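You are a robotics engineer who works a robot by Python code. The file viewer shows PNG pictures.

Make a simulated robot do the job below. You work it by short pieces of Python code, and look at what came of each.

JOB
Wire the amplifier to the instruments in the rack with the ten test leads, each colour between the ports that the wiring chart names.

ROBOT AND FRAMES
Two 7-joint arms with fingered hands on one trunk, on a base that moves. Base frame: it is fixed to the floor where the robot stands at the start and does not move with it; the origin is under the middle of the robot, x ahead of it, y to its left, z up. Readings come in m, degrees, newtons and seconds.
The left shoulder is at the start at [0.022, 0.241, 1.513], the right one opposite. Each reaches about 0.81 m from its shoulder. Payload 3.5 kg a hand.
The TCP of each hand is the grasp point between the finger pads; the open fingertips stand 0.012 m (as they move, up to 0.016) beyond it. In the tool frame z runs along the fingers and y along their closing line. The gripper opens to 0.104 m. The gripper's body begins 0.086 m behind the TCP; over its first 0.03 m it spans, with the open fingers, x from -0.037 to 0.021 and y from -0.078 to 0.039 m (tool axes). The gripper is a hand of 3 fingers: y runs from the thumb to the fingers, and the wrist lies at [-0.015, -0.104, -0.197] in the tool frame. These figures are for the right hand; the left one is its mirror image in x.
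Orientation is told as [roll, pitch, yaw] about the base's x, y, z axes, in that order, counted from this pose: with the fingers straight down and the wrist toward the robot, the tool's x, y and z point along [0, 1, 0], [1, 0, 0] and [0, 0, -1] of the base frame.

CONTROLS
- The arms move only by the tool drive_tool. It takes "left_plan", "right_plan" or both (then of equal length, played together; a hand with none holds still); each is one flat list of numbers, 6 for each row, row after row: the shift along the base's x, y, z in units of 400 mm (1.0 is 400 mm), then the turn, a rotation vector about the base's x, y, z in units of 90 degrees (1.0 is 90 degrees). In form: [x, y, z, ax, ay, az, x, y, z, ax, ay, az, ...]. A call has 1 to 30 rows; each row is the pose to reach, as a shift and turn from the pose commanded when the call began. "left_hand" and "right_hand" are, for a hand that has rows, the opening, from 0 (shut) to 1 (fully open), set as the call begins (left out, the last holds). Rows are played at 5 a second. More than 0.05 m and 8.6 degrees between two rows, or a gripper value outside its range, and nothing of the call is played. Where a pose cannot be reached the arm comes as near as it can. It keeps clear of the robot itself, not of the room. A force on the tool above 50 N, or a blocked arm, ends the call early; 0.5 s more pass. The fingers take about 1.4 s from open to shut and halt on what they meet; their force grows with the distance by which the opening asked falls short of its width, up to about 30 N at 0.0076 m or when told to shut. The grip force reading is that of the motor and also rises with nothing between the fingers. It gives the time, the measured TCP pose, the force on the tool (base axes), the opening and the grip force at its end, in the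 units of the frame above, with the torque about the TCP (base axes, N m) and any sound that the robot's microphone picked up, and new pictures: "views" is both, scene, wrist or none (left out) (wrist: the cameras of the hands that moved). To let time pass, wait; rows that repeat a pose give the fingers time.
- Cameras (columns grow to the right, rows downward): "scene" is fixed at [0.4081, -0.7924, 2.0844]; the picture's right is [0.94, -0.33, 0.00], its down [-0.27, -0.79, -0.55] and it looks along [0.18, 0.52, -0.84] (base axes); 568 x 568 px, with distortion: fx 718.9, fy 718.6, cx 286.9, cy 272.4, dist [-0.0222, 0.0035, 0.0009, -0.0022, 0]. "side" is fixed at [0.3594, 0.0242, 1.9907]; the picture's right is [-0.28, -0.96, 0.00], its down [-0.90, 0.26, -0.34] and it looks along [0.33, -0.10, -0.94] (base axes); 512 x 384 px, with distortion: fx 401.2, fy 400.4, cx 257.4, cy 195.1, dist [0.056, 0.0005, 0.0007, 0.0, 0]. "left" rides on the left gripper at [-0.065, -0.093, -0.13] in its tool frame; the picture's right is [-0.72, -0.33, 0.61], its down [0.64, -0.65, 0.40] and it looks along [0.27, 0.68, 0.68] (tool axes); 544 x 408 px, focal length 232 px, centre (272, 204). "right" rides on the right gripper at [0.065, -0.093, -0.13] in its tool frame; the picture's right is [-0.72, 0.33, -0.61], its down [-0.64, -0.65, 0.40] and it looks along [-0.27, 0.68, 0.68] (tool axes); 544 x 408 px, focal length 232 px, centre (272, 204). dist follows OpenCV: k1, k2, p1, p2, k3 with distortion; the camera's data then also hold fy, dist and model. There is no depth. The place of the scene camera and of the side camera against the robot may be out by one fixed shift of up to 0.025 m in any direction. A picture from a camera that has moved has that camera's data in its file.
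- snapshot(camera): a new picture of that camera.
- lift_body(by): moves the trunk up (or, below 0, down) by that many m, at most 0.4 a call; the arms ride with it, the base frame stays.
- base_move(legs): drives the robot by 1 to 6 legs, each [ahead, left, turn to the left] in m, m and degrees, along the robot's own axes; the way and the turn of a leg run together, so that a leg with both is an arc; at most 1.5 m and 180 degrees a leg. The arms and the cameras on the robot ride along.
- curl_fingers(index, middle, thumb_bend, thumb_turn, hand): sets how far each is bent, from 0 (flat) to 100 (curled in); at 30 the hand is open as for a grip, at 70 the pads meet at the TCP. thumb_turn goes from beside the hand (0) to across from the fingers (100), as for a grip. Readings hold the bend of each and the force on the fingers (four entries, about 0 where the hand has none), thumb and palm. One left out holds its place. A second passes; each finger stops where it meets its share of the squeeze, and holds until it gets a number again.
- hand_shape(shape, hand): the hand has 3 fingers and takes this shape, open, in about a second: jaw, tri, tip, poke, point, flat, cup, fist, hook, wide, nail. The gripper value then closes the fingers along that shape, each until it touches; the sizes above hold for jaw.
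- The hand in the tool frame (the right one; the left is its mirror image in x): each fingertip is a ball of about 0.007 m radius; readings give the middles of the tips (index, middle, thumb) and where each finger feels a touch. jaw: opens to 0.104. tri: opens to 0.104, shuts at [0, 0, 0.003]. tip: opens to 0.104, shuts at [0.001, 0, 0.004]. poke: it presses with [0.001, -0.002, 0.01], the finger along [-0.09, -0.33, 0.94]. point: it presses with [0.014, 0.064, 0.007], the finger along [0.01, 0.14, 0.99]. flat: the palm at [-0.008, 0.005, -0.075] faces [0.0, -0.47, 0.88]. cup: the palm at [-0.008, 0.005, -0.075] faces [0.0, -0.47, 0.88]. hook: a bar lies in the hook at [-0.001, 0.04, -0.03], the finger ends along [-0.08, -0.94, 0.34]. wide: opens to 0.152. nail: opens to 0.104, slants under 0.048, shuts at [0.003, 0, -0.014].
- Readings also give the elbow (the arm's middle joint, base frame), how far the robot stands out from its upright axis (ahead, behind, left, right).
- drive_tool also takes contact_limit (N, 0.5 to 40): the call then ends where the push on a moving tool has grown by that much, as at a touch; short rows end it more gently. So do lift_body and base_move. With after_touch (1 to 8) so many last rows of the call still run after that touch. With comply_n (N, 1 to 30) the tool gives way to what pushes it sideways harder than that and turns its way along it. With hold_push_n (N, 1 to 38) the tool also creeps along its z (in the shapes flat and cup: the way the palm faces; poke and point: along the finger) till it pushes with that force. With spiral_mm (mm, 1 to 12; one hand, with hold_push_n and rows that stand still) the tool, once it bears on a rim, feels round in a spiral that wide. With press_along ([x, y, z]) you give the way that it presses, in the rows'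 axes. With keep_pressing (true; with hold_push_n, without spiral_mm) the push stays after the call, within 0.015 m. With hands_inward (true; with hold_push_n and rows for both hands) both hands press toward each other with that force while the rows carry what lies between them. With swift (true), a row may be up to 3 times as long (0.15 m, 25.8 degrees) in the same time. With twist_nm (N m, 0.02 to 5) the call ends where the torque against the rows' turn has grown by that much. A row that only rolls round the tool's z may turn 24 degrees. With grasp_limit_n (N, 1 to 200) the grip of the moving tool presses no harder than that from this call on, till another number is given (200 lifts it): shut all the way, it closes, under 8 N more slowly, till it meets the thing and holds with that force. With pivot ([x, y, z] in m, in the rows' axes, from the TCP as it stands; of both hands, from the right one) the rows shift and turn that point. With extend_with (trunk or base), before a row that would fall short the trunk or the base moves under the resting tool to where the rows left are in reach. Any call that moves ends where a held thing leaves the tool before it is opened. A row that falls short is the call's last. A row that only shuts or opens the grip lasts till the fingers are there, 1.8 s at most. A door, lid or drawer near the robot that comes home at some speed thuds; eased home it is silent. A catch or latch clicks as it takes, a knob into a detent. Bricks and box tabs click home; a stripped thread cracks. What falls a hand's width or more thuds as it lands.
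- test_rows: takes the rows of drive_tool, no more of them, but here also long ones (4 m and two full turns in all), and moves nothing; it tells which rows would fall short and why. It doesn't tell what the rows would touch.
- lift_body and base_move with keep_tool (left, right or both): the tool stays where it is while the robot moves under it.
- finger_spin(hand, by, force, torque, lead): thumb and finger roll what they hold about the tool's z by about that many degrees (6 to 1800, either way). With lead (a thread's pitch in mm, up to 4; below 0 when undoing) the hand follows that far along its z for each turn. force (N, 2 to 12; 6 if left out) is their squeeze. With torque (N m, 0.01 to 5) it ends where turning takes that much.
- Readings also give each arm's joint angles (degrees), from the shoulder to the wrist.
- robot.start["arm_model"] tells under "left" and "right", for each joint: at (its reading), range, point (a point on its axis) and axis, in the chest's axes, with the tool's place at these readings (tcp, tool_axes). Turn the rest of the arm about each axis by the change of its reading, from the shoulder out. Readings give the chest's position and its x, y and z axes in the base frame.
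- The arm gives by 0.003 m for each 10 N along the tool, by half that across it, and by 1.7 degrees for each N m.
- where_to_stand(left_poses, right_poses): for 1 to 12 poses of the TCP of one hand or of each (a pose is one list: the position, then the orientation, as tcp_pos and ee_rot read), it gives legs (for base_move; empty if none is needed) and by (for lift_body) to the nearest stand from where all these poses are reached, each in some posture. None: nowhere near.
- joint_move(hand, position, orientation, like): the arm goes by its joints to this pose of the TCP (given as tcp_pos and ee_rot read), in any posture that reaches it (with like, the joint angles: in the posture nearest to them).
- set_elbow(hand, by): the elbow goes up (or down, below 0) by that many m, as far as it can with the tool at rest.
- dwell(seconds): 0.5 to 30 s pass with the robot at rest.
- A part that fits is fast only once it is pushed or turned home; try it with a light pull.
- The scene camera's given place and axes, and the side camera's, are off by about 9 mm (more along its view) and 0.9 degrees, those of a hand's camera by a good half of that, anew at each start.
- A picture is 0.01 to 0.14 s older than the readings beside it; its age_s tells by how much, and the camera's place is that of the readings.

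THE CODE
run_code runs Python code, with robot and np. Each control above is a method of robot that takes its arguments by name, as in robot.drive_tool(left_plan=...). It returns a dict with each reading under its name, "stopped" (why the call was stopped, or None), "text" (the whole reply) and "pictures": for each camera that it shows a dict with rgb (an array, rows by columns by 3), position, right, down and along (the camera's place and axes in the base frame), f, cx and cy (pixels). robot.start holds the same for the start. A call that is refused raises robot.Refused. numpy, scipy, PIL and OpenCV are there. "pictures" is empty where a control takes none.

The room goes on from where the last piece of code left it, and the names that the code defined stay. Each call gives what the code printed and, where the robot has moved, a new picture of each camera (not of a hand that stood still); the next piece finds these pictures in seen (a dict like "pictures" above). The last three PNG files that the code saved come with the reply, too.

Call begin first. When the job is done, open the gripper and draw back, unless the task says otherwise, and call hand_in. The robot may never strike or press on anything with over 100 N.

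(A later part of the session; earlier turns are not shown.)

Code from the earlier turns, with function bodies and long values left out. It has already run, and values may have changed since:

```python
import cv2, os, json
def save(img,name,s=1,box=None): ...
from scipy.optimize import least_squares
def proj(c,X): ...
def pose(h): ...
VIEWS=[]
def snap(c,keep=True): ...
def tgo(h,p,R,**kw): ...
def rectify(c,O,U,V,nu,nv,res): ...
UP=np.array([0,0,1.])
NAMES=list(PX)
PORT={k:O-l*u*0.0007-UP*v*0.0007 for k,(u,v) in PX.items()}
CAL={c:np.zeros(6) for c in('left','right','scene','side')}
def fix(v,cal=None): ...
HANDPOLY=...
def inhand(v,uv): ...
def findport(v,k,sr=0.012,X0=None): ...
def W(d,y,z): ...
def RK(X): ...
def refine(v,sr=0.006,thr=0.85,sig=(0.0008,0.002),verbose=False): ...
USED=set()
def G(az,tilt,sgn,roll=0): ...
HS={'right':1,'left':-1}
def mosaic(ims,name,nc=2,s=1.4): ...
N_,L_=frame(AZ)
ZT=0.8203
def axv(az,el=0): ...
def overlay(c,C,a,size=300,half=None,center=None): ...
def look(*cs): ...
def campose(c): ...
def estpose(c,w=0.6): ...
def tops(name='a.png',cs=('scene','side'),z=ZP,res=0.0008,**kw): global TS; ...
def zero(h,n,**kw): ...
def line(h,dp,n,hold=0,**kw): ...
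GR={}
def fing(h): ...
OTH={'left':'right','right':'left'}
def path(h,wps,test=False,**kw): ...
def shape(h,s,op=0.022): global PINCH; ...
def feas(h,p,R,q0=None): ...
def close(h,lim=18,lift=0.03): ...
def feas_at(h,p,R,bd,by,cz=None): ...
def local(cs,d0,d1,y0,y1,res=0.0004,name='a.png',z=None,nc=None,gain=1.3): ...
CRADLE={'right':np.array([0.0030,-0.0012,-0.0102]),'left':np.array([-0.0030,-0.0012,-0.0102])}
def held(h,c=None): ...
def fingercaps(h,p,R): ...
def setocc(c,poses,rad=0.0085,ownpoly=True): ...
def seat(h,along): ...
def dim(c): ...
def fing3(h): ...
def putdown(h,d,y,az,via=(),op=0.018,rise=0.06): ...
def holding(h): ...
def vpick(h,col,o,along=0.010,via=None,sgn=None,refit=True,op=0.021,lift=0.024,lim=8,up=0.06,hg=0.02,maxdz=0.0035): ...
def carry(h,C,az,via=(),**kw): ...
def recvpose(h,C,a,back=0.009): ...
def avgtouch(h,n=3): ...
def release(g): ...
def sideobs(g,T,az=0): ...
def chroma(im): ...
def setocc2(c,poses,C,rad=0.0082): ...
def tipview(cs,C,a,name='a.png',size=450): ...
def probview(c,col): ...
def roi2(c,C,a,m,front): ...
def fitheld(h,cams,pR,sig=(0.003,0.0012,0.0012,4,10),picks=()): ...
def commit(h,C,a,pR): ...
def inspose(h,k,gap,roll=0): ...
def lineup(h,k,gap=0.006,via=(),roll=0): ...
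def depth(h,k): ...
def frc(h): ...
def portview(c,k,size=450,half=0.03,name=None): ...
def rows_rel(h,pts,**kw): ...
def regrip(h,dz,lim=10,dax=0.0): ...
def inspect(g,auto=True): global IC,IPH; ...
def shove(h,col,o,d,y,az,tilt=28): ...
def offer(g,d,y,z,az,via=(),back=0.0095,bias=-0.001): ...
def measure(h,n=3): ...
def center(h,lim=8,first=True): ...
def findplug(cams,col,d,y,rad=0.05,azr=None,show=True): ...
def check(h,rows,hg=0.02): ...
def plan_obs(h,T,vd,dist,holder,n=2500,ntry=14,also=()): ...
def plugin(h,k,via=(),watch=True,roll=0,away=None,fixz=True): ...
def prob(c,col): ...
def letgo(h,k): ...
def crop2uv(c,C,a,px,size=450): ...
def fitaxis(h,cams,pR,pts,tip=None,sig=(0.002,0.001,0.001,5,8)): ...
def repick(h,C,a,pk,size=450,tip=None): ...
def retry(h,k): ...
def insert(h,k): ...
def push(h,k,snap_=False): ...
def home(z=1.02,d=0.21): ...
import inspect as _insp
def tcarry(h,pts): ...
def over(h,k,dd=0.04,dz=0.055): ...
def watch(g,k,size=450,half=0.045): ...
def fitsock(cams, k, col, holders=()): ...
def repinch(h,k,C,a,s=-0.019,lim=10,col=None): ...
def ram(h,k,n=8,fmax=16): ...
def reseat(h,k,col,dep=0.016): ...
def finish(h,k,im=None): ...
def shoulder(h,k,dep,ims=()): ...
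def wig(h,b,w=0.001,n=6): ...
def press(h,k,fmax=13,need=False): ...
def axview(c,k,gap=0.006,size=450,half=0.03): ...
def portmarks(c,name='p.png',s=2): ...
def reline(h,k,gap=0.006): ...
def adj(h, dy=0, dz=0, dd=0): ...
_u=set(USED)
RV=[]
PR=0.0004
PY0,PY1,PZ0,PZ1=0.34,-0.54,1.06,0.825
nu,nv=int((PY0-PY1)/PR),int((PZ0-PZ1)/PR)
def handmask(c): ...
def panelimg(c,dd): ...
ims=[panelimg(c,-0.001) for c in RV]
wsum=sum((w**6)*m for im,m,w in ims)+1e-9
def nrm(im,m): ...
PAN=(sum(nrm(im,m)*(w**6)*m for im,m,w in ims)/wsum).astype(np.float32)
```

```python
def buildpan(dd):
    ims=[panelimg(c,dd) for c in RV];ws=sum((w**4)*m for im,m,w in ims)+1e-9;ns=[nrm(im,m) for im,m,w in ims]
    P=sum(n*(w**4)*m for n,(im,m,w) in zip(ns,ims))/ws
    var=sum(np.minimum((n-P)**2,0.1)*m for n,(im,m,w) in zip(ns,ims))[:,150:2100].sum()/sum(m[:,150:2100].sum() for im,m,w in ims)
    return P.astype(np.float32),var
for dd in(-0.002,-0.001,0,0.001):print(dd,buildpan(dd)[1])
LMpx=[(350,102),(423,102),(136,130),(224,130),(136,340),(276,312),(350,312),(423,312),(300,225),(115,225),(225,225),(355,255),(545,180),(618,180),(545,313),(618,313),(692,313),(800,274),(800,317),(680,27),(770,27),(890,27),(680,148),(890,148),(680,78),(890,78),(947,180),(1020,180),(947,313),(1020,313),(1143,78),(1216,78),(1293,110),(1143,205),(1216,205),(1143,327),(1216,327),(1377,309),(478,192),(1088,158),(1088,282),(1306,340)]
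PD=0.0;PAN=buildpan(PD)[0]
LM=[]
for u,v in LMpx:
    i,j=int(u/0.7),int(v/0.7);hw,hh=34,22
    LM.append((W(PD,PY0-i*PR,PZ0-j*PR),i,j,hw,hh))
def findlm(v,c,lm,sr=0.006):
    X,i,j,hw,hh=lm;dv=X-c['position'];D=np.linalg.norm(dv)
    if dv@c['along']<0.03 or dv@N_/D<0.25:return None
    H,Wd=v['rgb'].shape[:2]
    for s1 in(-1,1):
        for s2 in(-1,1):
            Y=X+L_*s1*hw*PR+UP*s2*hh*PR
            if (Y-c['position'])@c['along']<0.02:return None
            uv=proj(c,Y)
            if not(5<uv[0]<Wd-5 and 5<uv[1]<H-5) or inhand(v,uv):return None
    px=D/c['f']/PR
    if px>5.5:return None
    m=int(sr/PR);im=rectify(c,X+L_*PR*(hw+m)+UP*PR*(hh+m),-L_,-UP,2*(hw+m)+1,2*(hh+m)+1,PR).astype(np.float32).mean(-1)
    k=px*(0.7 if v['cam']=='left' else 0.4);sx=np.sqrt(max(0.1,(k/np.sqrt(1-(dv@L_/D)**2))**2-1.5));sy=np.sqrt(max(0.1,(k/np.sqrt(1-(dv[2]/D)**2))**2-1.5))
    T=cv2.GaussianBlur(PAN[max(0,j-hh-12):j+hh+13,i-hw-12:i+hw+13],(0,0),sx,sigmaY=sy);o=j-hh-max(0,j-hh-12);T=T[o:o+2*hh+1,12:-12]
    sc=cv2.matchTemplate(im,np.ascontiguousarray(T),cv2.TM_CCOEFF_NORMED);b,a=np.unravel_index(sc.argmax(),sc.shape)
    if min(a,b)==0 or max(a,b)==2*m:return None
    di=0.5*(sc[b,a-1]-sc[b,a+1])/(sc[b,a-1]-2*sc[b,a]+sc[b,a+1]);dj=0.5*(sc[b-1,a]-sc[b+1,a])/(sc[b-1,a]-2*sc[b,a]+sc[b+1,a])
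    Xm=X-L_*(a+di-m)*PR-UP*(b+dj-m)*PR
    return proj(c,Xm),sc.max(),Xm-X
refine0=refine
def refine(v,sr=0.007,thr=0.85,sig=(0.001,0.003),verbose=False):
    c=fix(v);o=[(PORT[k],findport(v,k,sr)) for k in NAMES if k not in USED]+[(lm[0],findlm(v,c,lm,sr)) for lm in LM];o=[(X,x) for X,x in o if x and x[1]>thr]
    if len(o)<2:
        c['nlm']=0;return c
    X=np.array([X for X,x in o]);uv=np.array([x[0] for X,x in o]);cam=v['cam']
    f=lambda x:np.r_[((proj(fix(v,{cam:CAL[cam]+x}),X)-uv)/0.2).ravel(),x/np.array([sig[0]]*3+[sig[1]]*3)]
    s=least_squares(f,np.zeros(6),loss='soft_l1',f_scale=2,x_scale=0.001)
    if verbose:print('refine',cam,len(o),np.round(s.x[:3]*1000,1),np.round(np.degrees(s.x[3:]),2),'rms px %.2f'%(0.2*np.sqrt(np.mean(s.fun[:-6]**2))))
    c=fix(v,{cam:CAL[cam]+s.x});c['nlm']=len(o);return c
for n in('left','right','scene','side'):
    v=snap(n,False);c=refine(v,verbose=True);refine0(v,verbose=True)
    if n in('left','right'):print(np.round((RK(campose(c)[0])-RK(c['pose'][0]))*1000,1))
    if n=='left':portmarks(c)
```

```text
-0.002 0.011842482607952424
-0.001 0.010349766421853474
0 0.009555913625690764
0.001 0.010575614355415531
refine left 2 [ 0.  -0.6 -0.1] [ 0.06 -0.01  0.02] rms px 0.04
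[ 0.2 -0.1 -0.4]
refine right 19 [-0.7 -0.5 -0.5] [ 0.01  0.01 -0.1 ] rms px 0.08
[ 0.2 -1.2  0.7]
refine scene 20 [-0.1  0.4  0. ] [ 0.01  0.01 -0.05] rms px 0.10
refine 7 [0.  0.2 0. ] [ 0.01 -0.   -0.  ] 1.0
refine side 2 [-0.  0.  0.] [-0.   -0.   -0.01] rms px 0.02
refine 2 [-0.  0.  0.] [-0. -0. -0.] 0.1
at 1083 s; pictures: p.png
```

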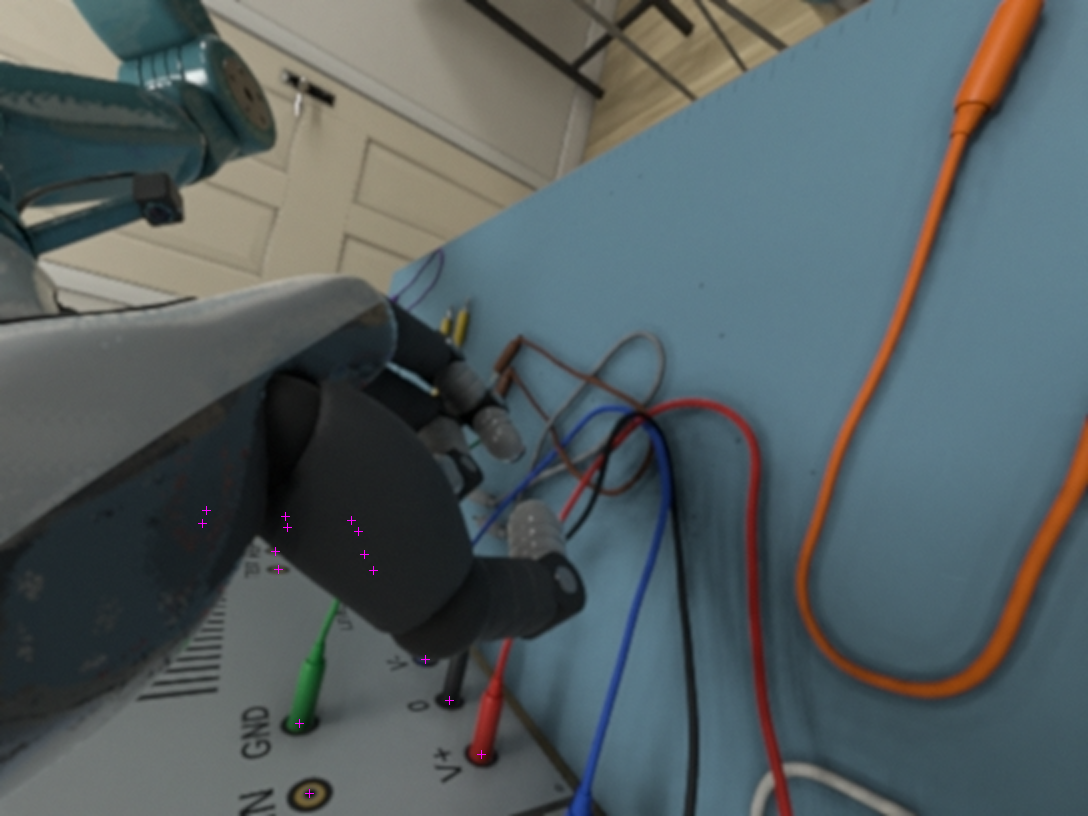

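```python
def anchor(h,C,a,pR,w=0.75):
    p,R=pR;m=p+R@GR[h]['m'];dv=m-C;dv-=a*(a@dv);print('anchor shift mm',np.round(np.array([dv@L_,dv[2]])*1000,1));C2=C+dv*w
    commit(h,C2,a,pR);GR[h]['s']=float((m-C2)@a);return C2,a
def inspect(g,auto=True):
    global IC,IPH
    h=OTH[g];C,a=held(h);s=HS[g]
    ob=plan_obs(g,C+a*0.018,(0.1,-s,0.3),0.15,pose(h),n=3000)
    release(g);c1=look(g)[0];pg1=estpose(c1)
    if ob is None:raise RuntimeError('no side view')
    path(g,[(ob[0]+UP*0.03,ob[1]),ob],hg=0.005);c2,ch=look(g,h);pg2=estpose(c2);ph=estpose(ch,0.75);fing(h)
    measure(h,3);GR[h]['m']=GR[h]['C']+GR[h]['a']*GR[h]['s'];print('landmarks',c1['nlm'],c2['nlm'],ch['nlm'])
    C,a=held(h,ch);setocc2(c1,{g:pg1,h:ph},C);setocc2(c2,{g:pg2,h:ph},C);IC=[c1,c2,ch];IPH=ph
    if auto:
        C,a=fitheld(h,[c1,c2],ph,sig=(0.003,0.0015,0.0015,5,10));anchor(h,C,a,ph)
    tipview(IC[:2],C,a,'a.png',450);return C,a
def repick(h,C,a,pk,size=450,tip=None,dax=0):
    pts=[(IC[u//size],crop2uv(IC[u//size],C,a,(u%size,v),size)) for u,v in pk]
    C2,a2=fitaxis(h,IC,IPH,pts,None,sig=(0.002,0.0015,0.0015,6,10));C2=C2+a2*dax;tipview(IC[:2],C2,a2,'a.png',450);anchor(h,C2,a2,IPH);return C2,a2
p,R=pose('left');path('left',[(p+L_*0.05+UP*0.05-N_*0.04,R),(W(0.2,0.19,1.05),G(-5,35,-1))],hg=0.005)
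tgo('right',W(0.18,-0.2,1.02),G(-20,20,1))
shape('right','nail');shape('left','tip',0.024)
tgo('right',W(0.2,-0.33,0.95),G(-70,0,1))
TS=look('right','scene','side')
o=findplug(TS[:1],'green',0.2,-0.29,rad=0.05)
local(TS,0.08,0.33,-0.12,-0.40,res=0.0006)
```

```text
green 0.85 d 0.2204 y -0.2863 z 0.8260 az -97.3 el 0.4 [('right', 0.31)]
at 1098 s; pictures: scene, right, left, side, f.png, a.png
```

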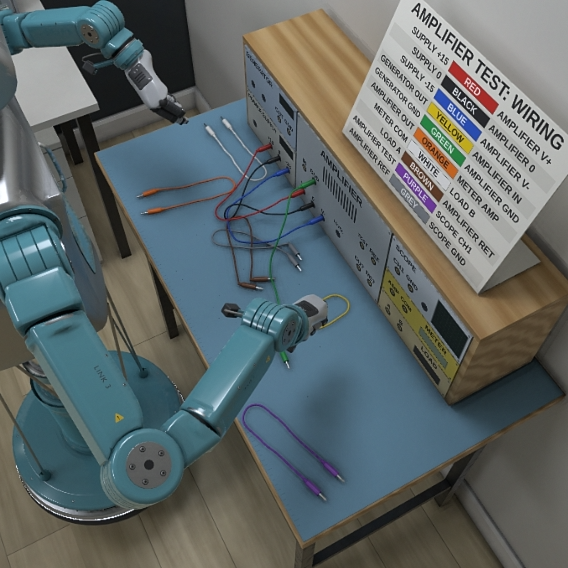

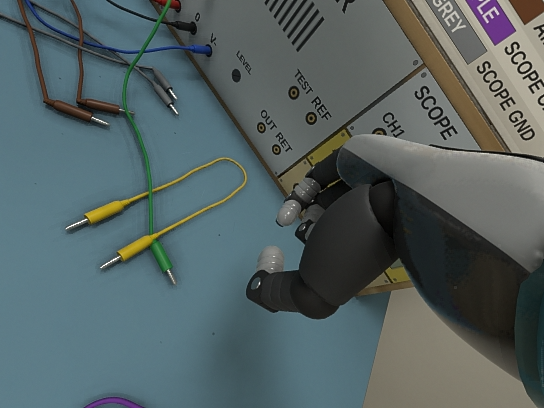

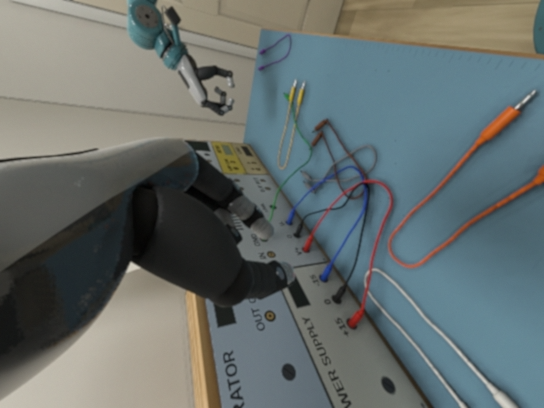

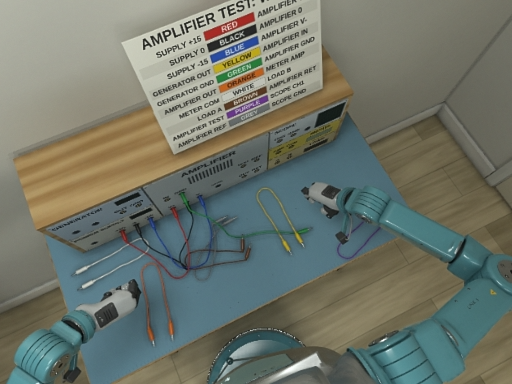

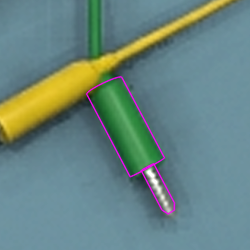

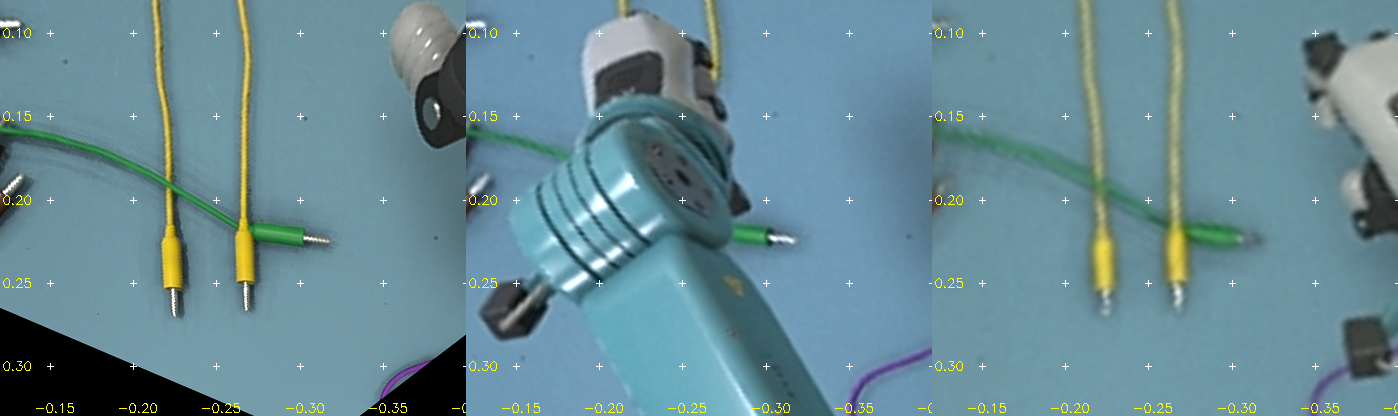

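```python
o=vpick('right','green',o,along=0.010,refit=False)
carry('right',W(0.21,-0.28,0.89),-90,step=0.015)
TS=look('right','left','side')
local(TS,0.08,0.33,-0.12,-0.40,res=0.0006)
```

```text
touch dz 0.0007 [[0.0059, 0.0141, -0.0058], None, None] True
 op 0.0066 gf 8.1 ff 5.7 5.6 tips [0.0039, 0.0087, -0.0138] [0.003, -0.0121, -0.0164] touch [[0.0041, 0.0045, -0.0134], None, [0.0029, -0.0062, -0.0148]] ang [5, 15] F [0.5, 0.1, 0.1] RK [ 0.2216 -0.2983  0.8353]  
 op 0.0066 gf 8.1 ff 5.6 5.6 tips [0.0039, 0.0087, -0.0138] [0.0023, -0.012, -0.0161] touch [[0.0026, 0.0038, -0.0143], None, [0.0031, -0.0062, -0.0149]] ang [-6, 12] F [0.7, 0.4, -1.0] RK [ 0.2094 -0.2943  0.8814]
at 1107 s; pictures: scene, right, side, a.png
```

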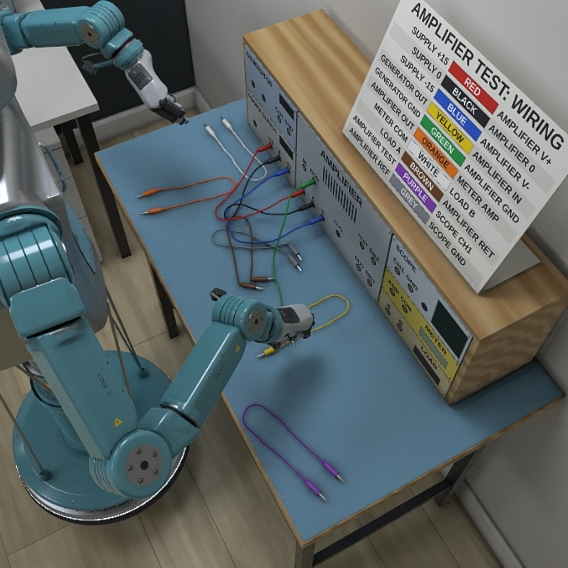

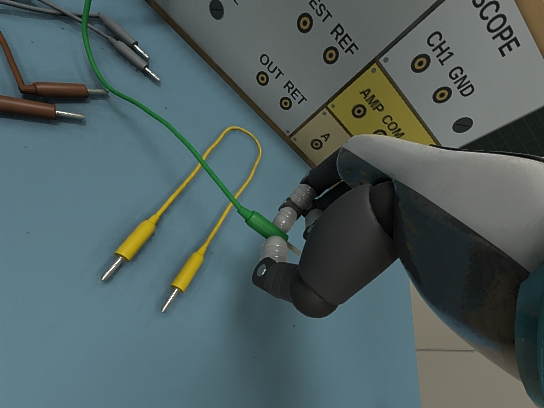

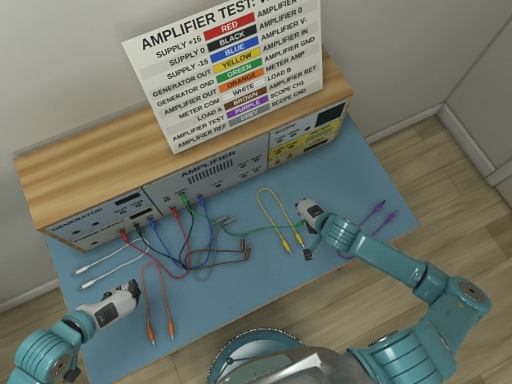

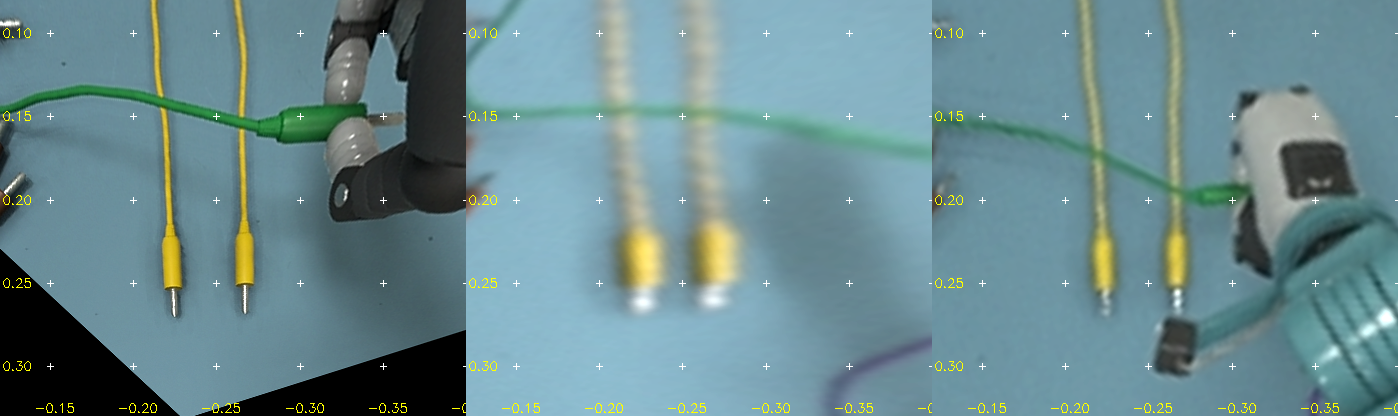

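```python
carry('right',W(0.17,0.04,1.0),-20,via=[(W(0.21,-0.22,0.98),-60),(W(0.21,-0.08,1.01),-35)],step=0.02)
offer('right',0.155,0.06,0.98,-20)
C,a=inspect('right')
```

```text
 op 0.0065 gf 8.2 ff 5.6 5.7 tips [0.0039, 0.0087, -0.0138] [0.0046, -0.0118, -0.0155] touch [[0.0036, 0.0036, -0.014], None, [0.0043, -0.0057, -0.0139]] ang [-2, 15] F [-0.5, -0.1, -0.7] RK [0.156  0.0375 0.9891]  
 op 0.0065 gf 8.2 ff 5.7 5.6 tips [0.0039, 0.0087, -0.0138] [0.0041, -0.0119, -0.0151] touch [[0.0038, 0.004, -0.0139], None, [0.0038, -0.0063, -0.0133]] ang [-1, 18] F [0.5, -0.9, 0.4] RK [0.1421 0.0568 0.969 ]  
held fit [ 1.4 -0.3  0.5 -0.9  4.1] [('right', 0.051), ('left', 0.042)] tip [0.1244 0.0485 0.9855] az -21.0 el 4.2
 off -0.5 9.2;
 op 0.0015 gf 7.9 ff 8.2 8.3 tips [-0.001, 0.008, 0.0051] [0.0006, -0.0117, 0.0023] touch [[-0.0013, 0.0039, 0.0047], None, [0.0002, -0.0074, 0.003]] ang [-6, 9] F [0.4, 0.4, 0.0] RK [0.1644 0.0634 0.9834]  
 op 0.0021 gf 7.8 ff 8.0 8.1 tips [-0.001, 0.008, 0.0051] [0.0006, -0.0117, 0.0023] touch [[-0.0015, 0.0034, 0.0052], None, [-0.0007, -0.0075, 0.0031]] ang [1, 11] F [-0.4, 0.0, 0.0] RK [0.1645 0.0634 0.9835]  
 off -0.8 8.1;landmarks 0 6 5
held fit [-0.3  0.8 -2.5 -4.2  4.9] [('right', 0.026), ('right', 0.033)] tip [0.1243 0.0519 0.9819] az -16.8 el -0.7
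anchor shift mm [ 0.7 -2.5]
at 1125 s; pictures: scene, right, left, side, o.png, a.png
```

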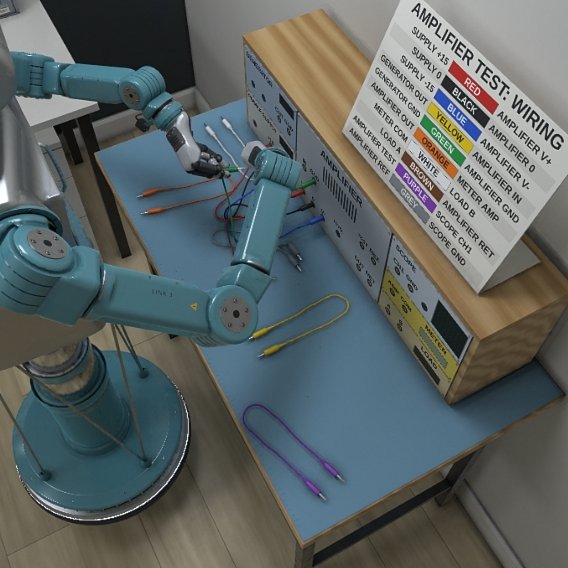

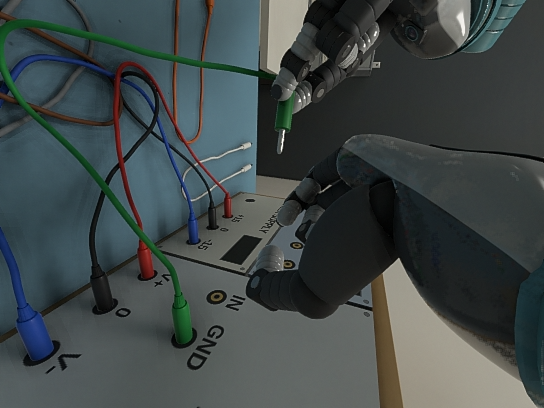

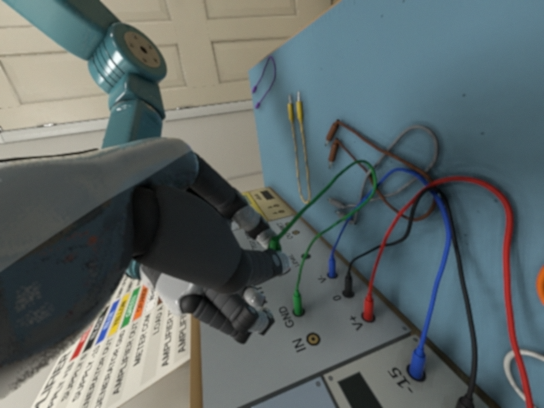

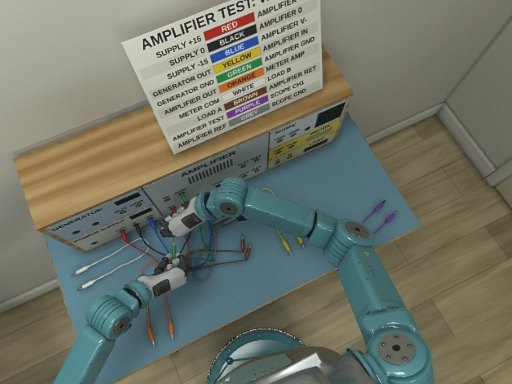

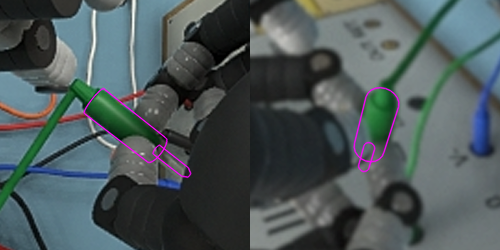

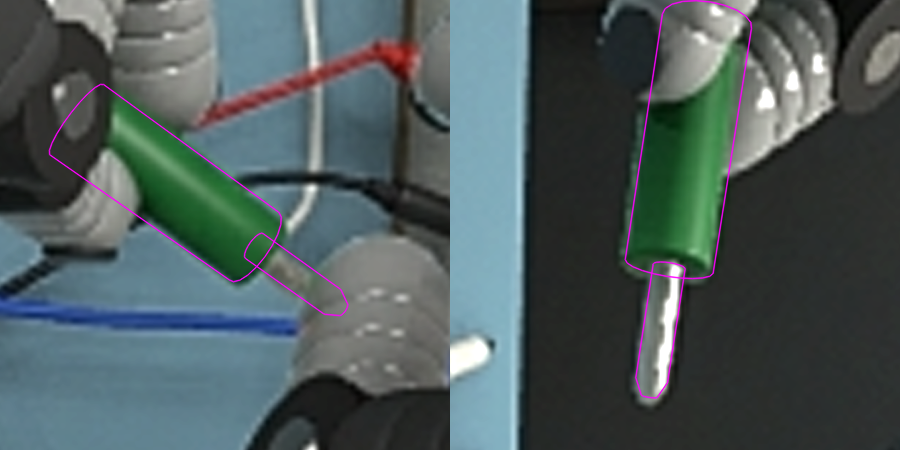

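```python
plugin('left','GG',via=over('left','GG',0.05,0.005))
```

```text
corr [-0.0002 -0.0012 -0.0006]
 op 0.0021 gf 7.7 ff 8.1 8.1 tips [-0.001, 0.008, 0.0051] [-0.001, -0.0114, 0.0027] touch [[-0.0014, 0.0042, 0.0043], None, [-0.001, -0.0076, 0.0029]] ang [-12, 3] F [0.5, 0.4, 0.1] RK [0.0471 0.0965 0.9874]  
tip - port [ 0.0054 -0.0005 -0.0003]
held fit [ 0.3 -0.  -0.  -0.1 -2.6] [('right', 0.011)] tip [0.0052 0.0977 0.9852] az 0.1 el 2.7
first touch [-0.0059  0.0002  0.0017] [0.1 0.1 0.3] 
nudge [-0.0092 -0.0004  0.0013] [ 2.5 -0.   0.2] [1, 10] 
 op 0.0 gf 4.5 ff 1.2 0.5 tips [-0.0014, 0.0038, 0.0043] [0.0002, -0.0083, 0.0032] touch [[0.0018, 0.0027, 0.0078], None, [0.0025, -0.0033, 0.0065]] ang [73, 33] F [-0.41, -0.29, 0.16] RK [0.0453 0.0994 0.9869]  
  press [-0.0097 -0.001  -0.0005] [4.9 0.2 0.5] 5.1 3.1 
  press [-0.012   0.0008  0.0011] [8.9 1.  2.2] 0.1 0.0 
  press [-0.0138 -0.0002  0.0016] [8.  0.8 0.7] 0.0 0.0 snap
  press [-0.0149  0.0008  0.0016] [10.2  0.1  1.5] 0.0 0.0 
  press [-0.0149 -0.0003  0.0039] [13.2 -0.1  0.5] 0.0 0.0 
SNAP
at 1158 s; pictures: scene, right, left, side, b.png
```

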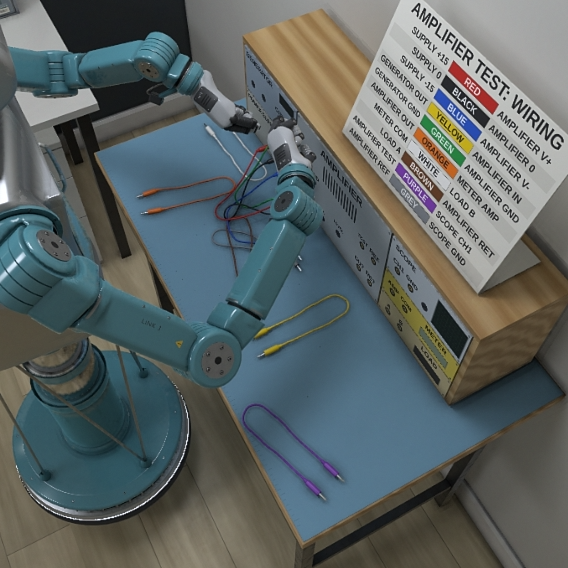

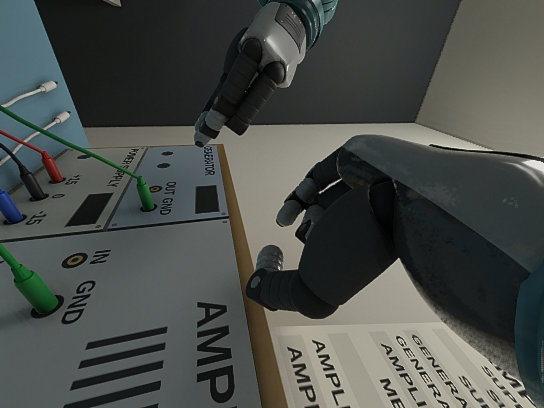

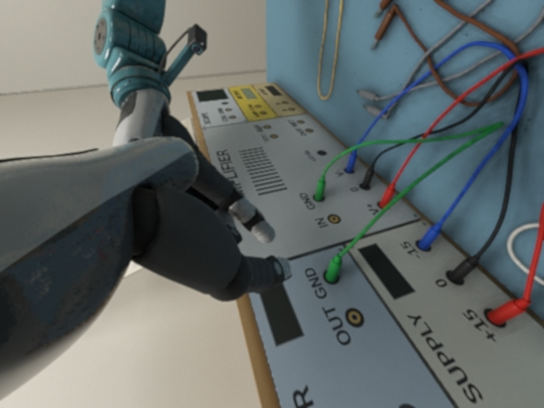

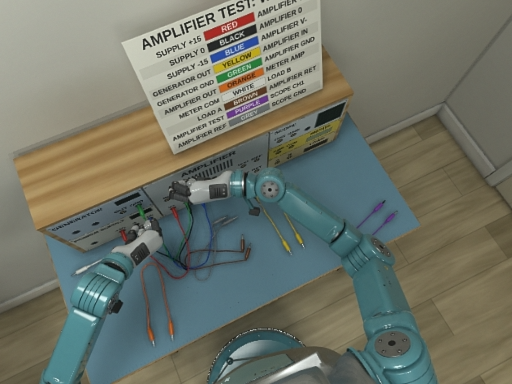

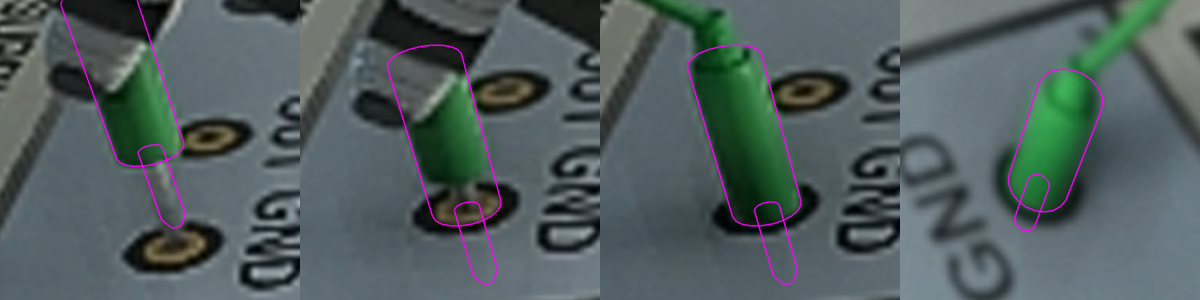

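```python
p,R=pose('right');path('right',[(p-N_*0.05-L_*0.04+UP*0.02,R),(W(0.2,-0.2,1.05),G(0,25,1))],hg=0.005)
tgo('left',W(0.2,0.19,1.05),G(-5,35,-1))
tgo('right',W(0.21,-0.27,0.96),G(-75,0,1))
TS=look('right','scene','side')
o=findplug(TS[:1],'yellow',0.237,-0.223,rad=0.015)
def tvp(h,o,sgn=None,along=0.010):
    sgn=sgn or HS[h];R=G(o['az'],0,sgn);P=o['C']+along*axv(o['az']);P[2]=ZT+0.0035;p=P-R@CRADLE[h]
    print(feas(h,p,R));return p,R
p,R=tvp('right',o)
print(path('right',[(W(0.23,-0.24,0.95),G(-130,0,1)),(p+UP*0.06,R),(p,R)],test=True)['text'][:500])
```

```text
yellow 0.91 d 0.2372 y -0.2231 z 0.8258 az -177.0 el -2.2 [('right', 0.91)]
(np.float64(10.249750397219131), array([   3.6801,   -6.3856,  -13.0025,  101.3331,  -44.491 , -104.7502,   89.4102]))
every row is in reach
right fingertips at the last pose, as now bent (base frame): [[0.579, -0.142, 0.828], [0.563, -0.123, 0.862], [0.57, -0.106, 0.829]]
at 1165 s; pictures: scene, right, left, side, f.png
```

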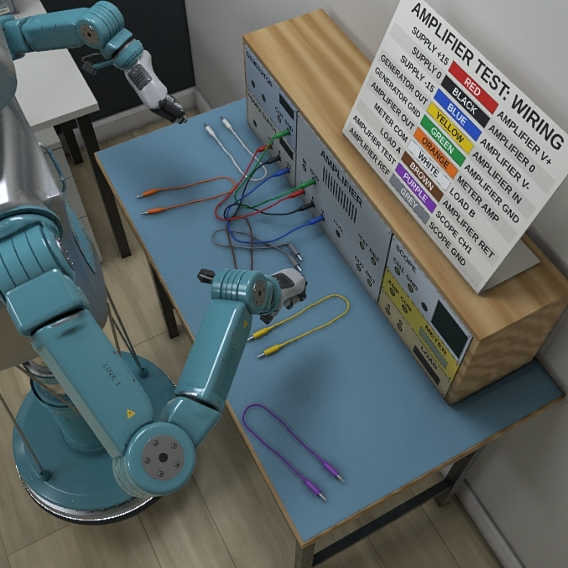

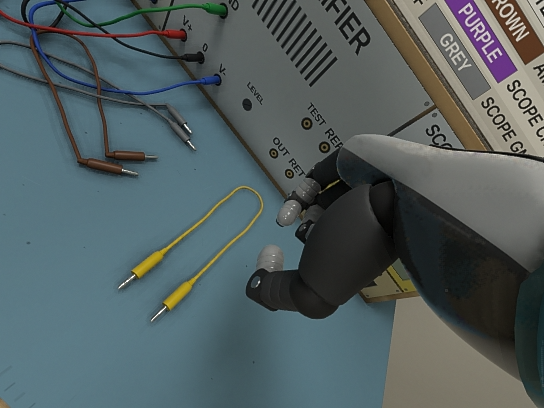

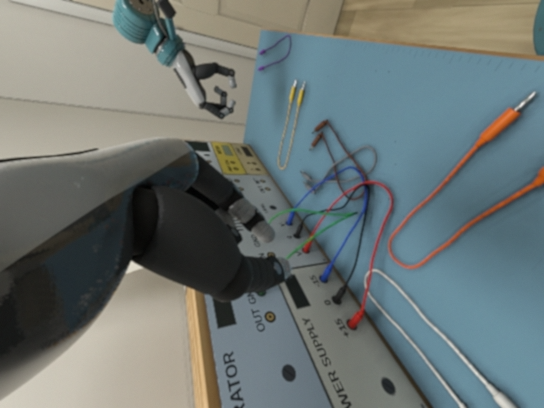

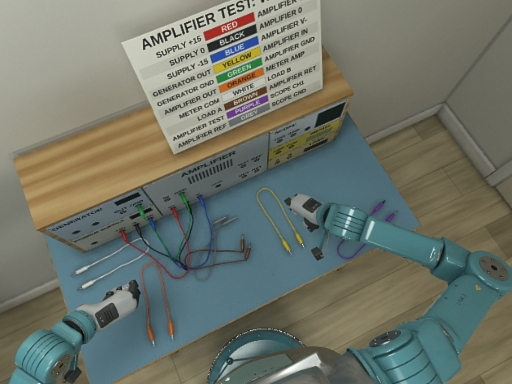

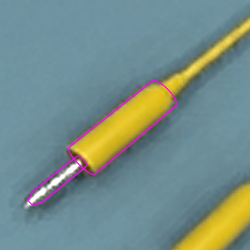

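```python
o=vpick('right','yellow',o,along=0.010,refit=False,via=[(W(0.23,-0.24,0.95),G(-130,0,1))])
carry('right',W(0.2,0.0,1.0),-20,via=[(W(0.22,-0.23,0.97),-160),(W(0.2,-0.22,1.03),-100),(W(0.21,-0.12,1.04),-45)],step=0.02)
tops()
```

```text
touch dz 0.0035 [[-0.0004, 0.0367, -0.0194], None, None] True
Traceback (most recent call last):
  File "code137", line 2, in <module>
    o=vpick('right','yellow',o,along=0.010,refit=False,via=[(W(0.23,-0.24,0.95),G(-130,0,1))])
  File "code51", line 21, in vpick
    if dz>maxdz:mosaic([overlay(look(h)[0],o2['C'],o2['a'],400)],'p.png',1,1);raise RuntimeError('stopped high')
                                                                              ^^^^^^^^^^^^^^^^^^^^^^^^^^^^^^^^^^
RuntimeError: stopped high
at 1171 s; pictures: scene, right, side, p.png
```

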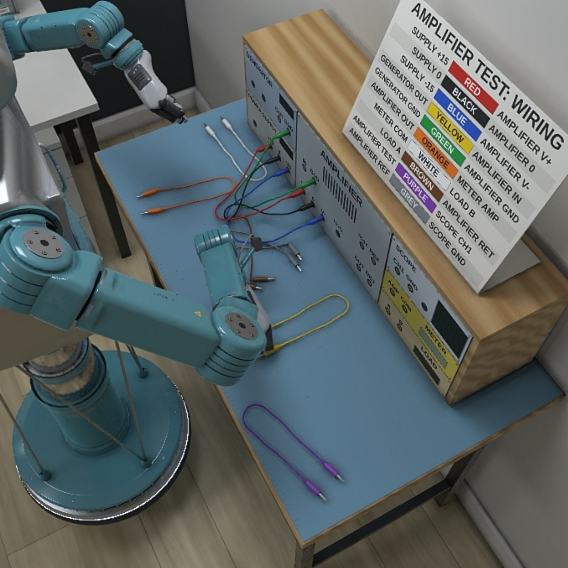

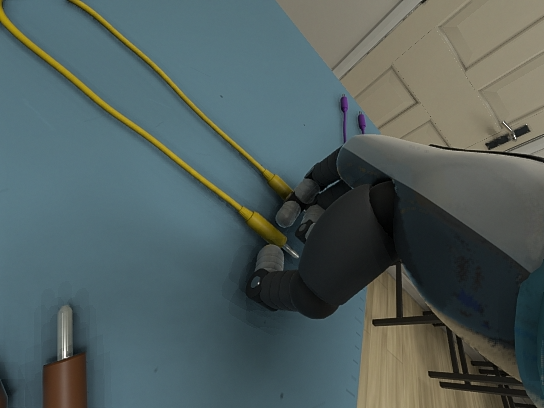

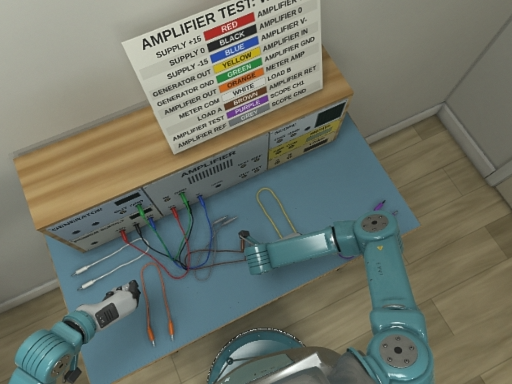

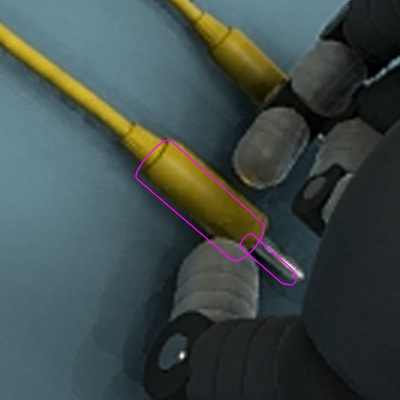

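```python
def vclose(h,col,o,along=0.010,sgn=None,lim=8,lift=0.024,maxdz=0.0025,cl=2.5):
    sgn=sgn or HS[h]
    r=line(h,[0,0,-0.008],8,contact_limit=cl);dz=pose(h)[0][2]-0.8127;print('touch dz %.4f'%dz,r.get(h+'_touch'),bool(r['stopped']))
    if dz>maxdz:mosaic([overlay(look(h)[0],o['C'],o['a'],400)],'p.png',1,1);raise RuntimeError('stopped high')
    line(h,[0,0,-0.001],1);R=pose(h)[1]
    zero(h,5,**{h+'_hand':0},grasp_limit_n=lim)
    r=line(h,[0,0,lift],max(2,int(lift/0.008)));fing(h)
    if not holding(h):raise RuntimeError('not holding')
    a=G(o['az'],0,sgn).T@axv(o['az']);GR[h]=dict(col=col,sgn=sgn,a=a,C=CRADLE[h]-along*a,s=along)
line('right',L_*0.0015+UP*0.001,1)
vclose('right','yellow',o,cl=3.5)
```

```text
touch dz 0.0009 [[0.0063, 0.0143, -0.0066], None, None] True
 op 0.0062 gf 8.0 ff 5.3 5.4 tips [0.0039, 0.0093, -0.0139] [0.0029, -0.0119, -0.0164] touch [[0.0039, 0.0044, -0.0125], None, [0.0031, -0.0056, -0.0136]] ang [16, 24] F [-0.6, -0.4, 0.0] RK [ 0.2474 -0.224   0.8361]
at 1177 s; pictures: scene, right, side
```

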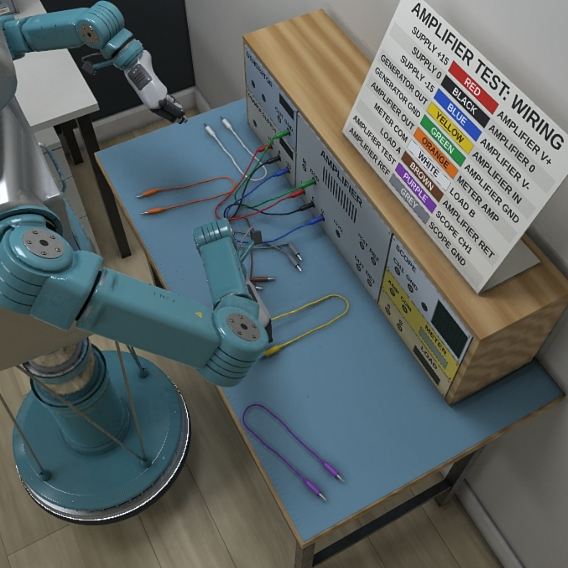

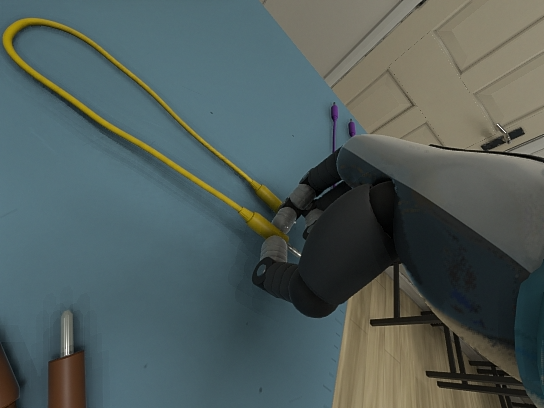

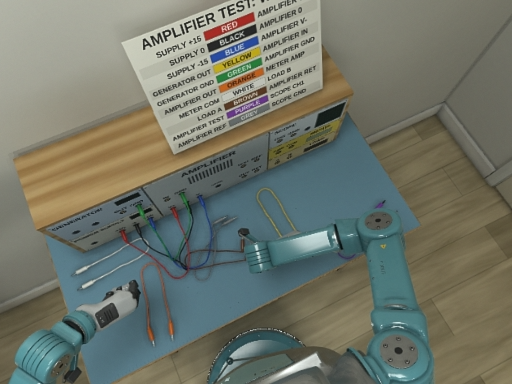

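```python
carry('right',W(0.2,0.0,1.0),-20,via=[(W(0.22,-0.23,0.97),-160),(W(0.2,-0.22,1.03),-100),(W(0.21,-0.12,1.04),-45)],step=0.02)
tops()
```

```text
op 0.0051 gf 8.1 ff 5.8 5.8 tips [0.0036, 0.0074, -0.0145] [0.003, -0.0121, -0.0153] touch [[0.0018, 0.0026, -0.0113], None, [0.0038, -0.0057, -0.0126]] ang [34, 23] F [-0.4, -0.5, 0.6] RK [ 0.1886 -0.0035  0.9895]
at 1186 s; pictures: scene, right, side, a.png
```

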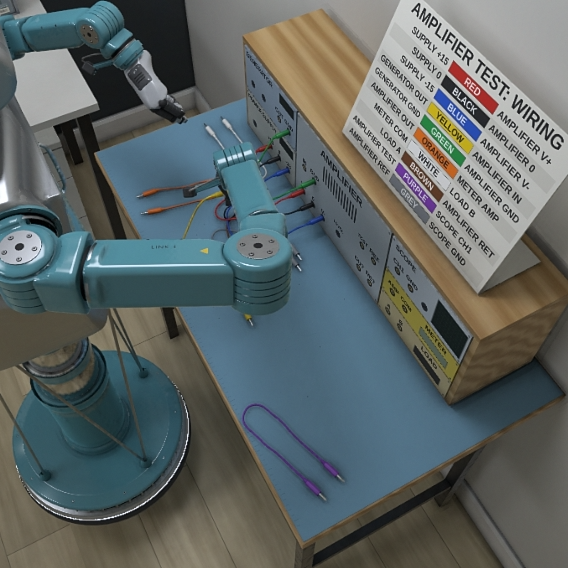

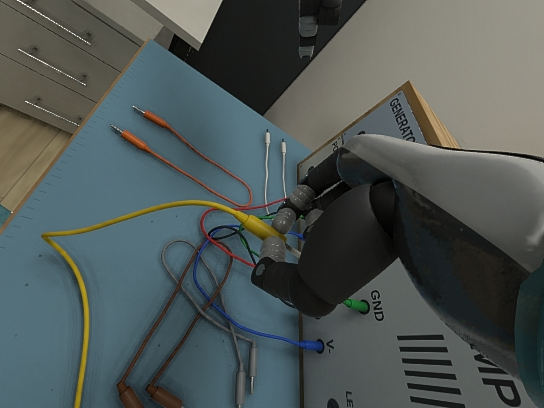

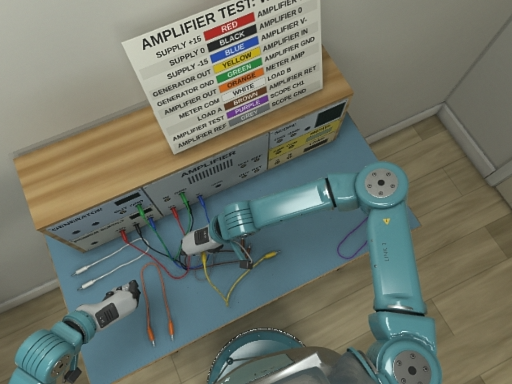

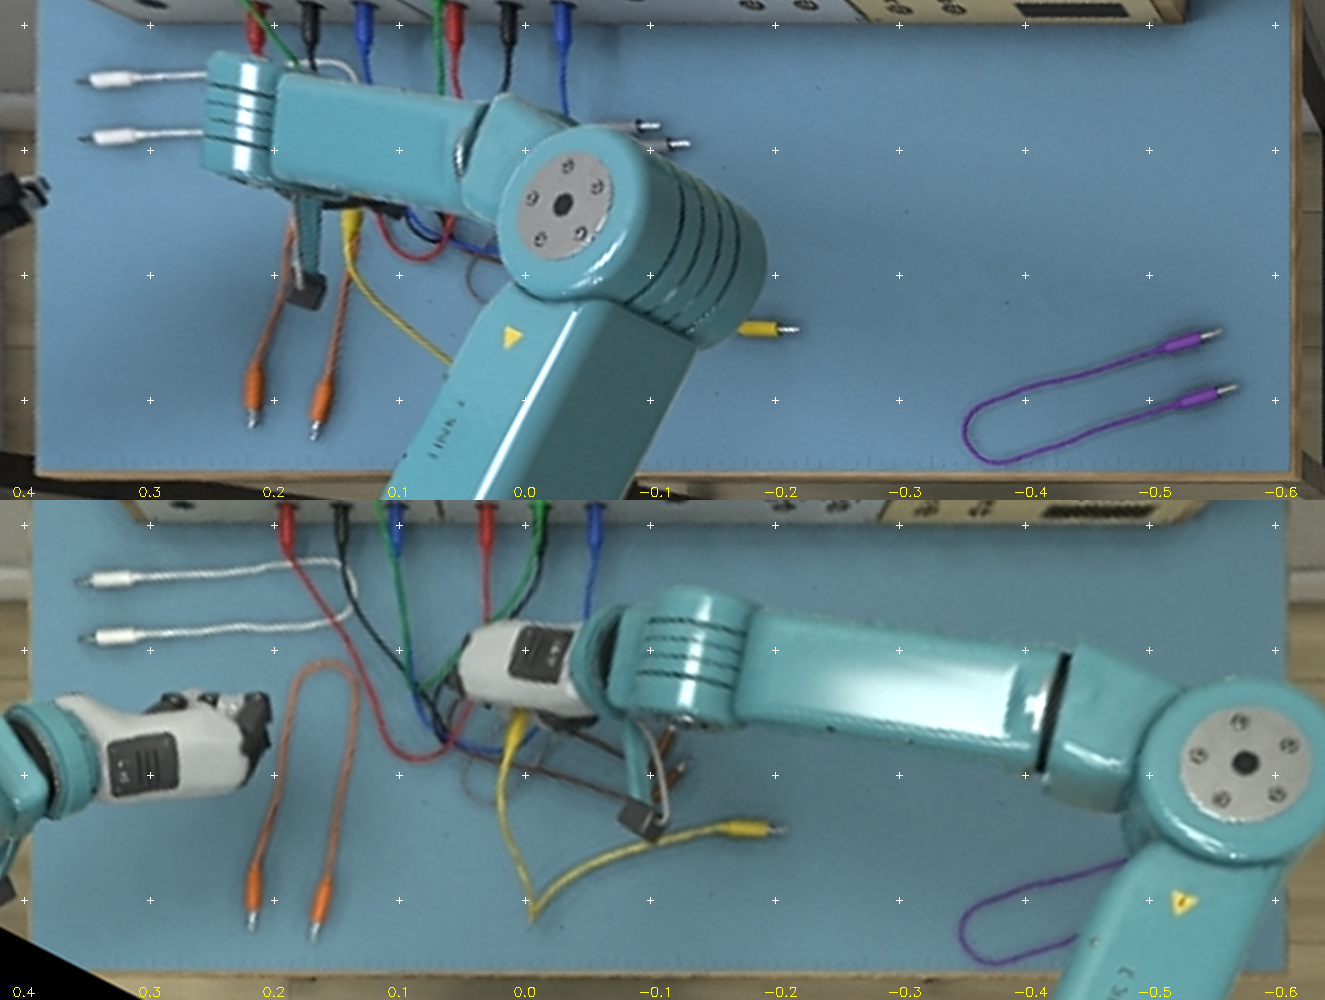

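```python
offer('right',0.17,0.02,0.98,-20)
C,a=inspect('right')
```

```text
op 0.0048 gf 8.1 ff 5.7 5.6 tips [0.0036, 0.0074, -0.0145] [0.003, -0.0121, -0.0153] touch [[0.0026, 0.003, -0.0116], None, [0.0022, -0.0062, -0.0124]] ang [33, 26] F [0.2, -0.4, -0.2] RK [0.158  0.0143 0.9691]  
held fit [ 1.5  0.6  0.6 -1.5 14.5] [('right', 0.024), ('left', 0.061)] tip [0.1399 0.0069 0.9876] az -21.6 el 14.3
 off -0.5 7.8;
 op 0.0064 gf 7.9 ff 6.9 7.1 tips [-0.0013, 0.0091, 0.0042] [-0.0014, -0.0111, 0.0028] touch [[-0.0009, 0.0058, 0.0028], None, [-0.0022, -0.0056, 0.0039]] ang [-23, 11] F [0.5, -0.9, 0.8] RK [0.1788 0.0213 0.9802]  
 op 0.0055 gf 8.1 ff 7.4 7.3 tips [-0.0013, 0.0091, 0.0042] [-0.0014, -0.0111, 0.0028] touch [[-0.0015, 0.0047, 0.0033], None, [-0.001, -0.0055, 0.0035]] ang [-12, 7] F [-0.3, 0.2, -0.6] RK [0.1786 0.0215 0.9806]  
 off -0.3 7.2;landmarks 6 8 4
held fit [-1.5 -0.2 -0.2 -4.2  0.4] [('right', 0.031), ('right', 0.029)] tip [0.1409 0.0104 0.9866] az -17.4 el 13.8
anchor shift mm [-0.2 -0.2]
at 1200 s; pictures: scene, right, left, side, o.png, a.png
```

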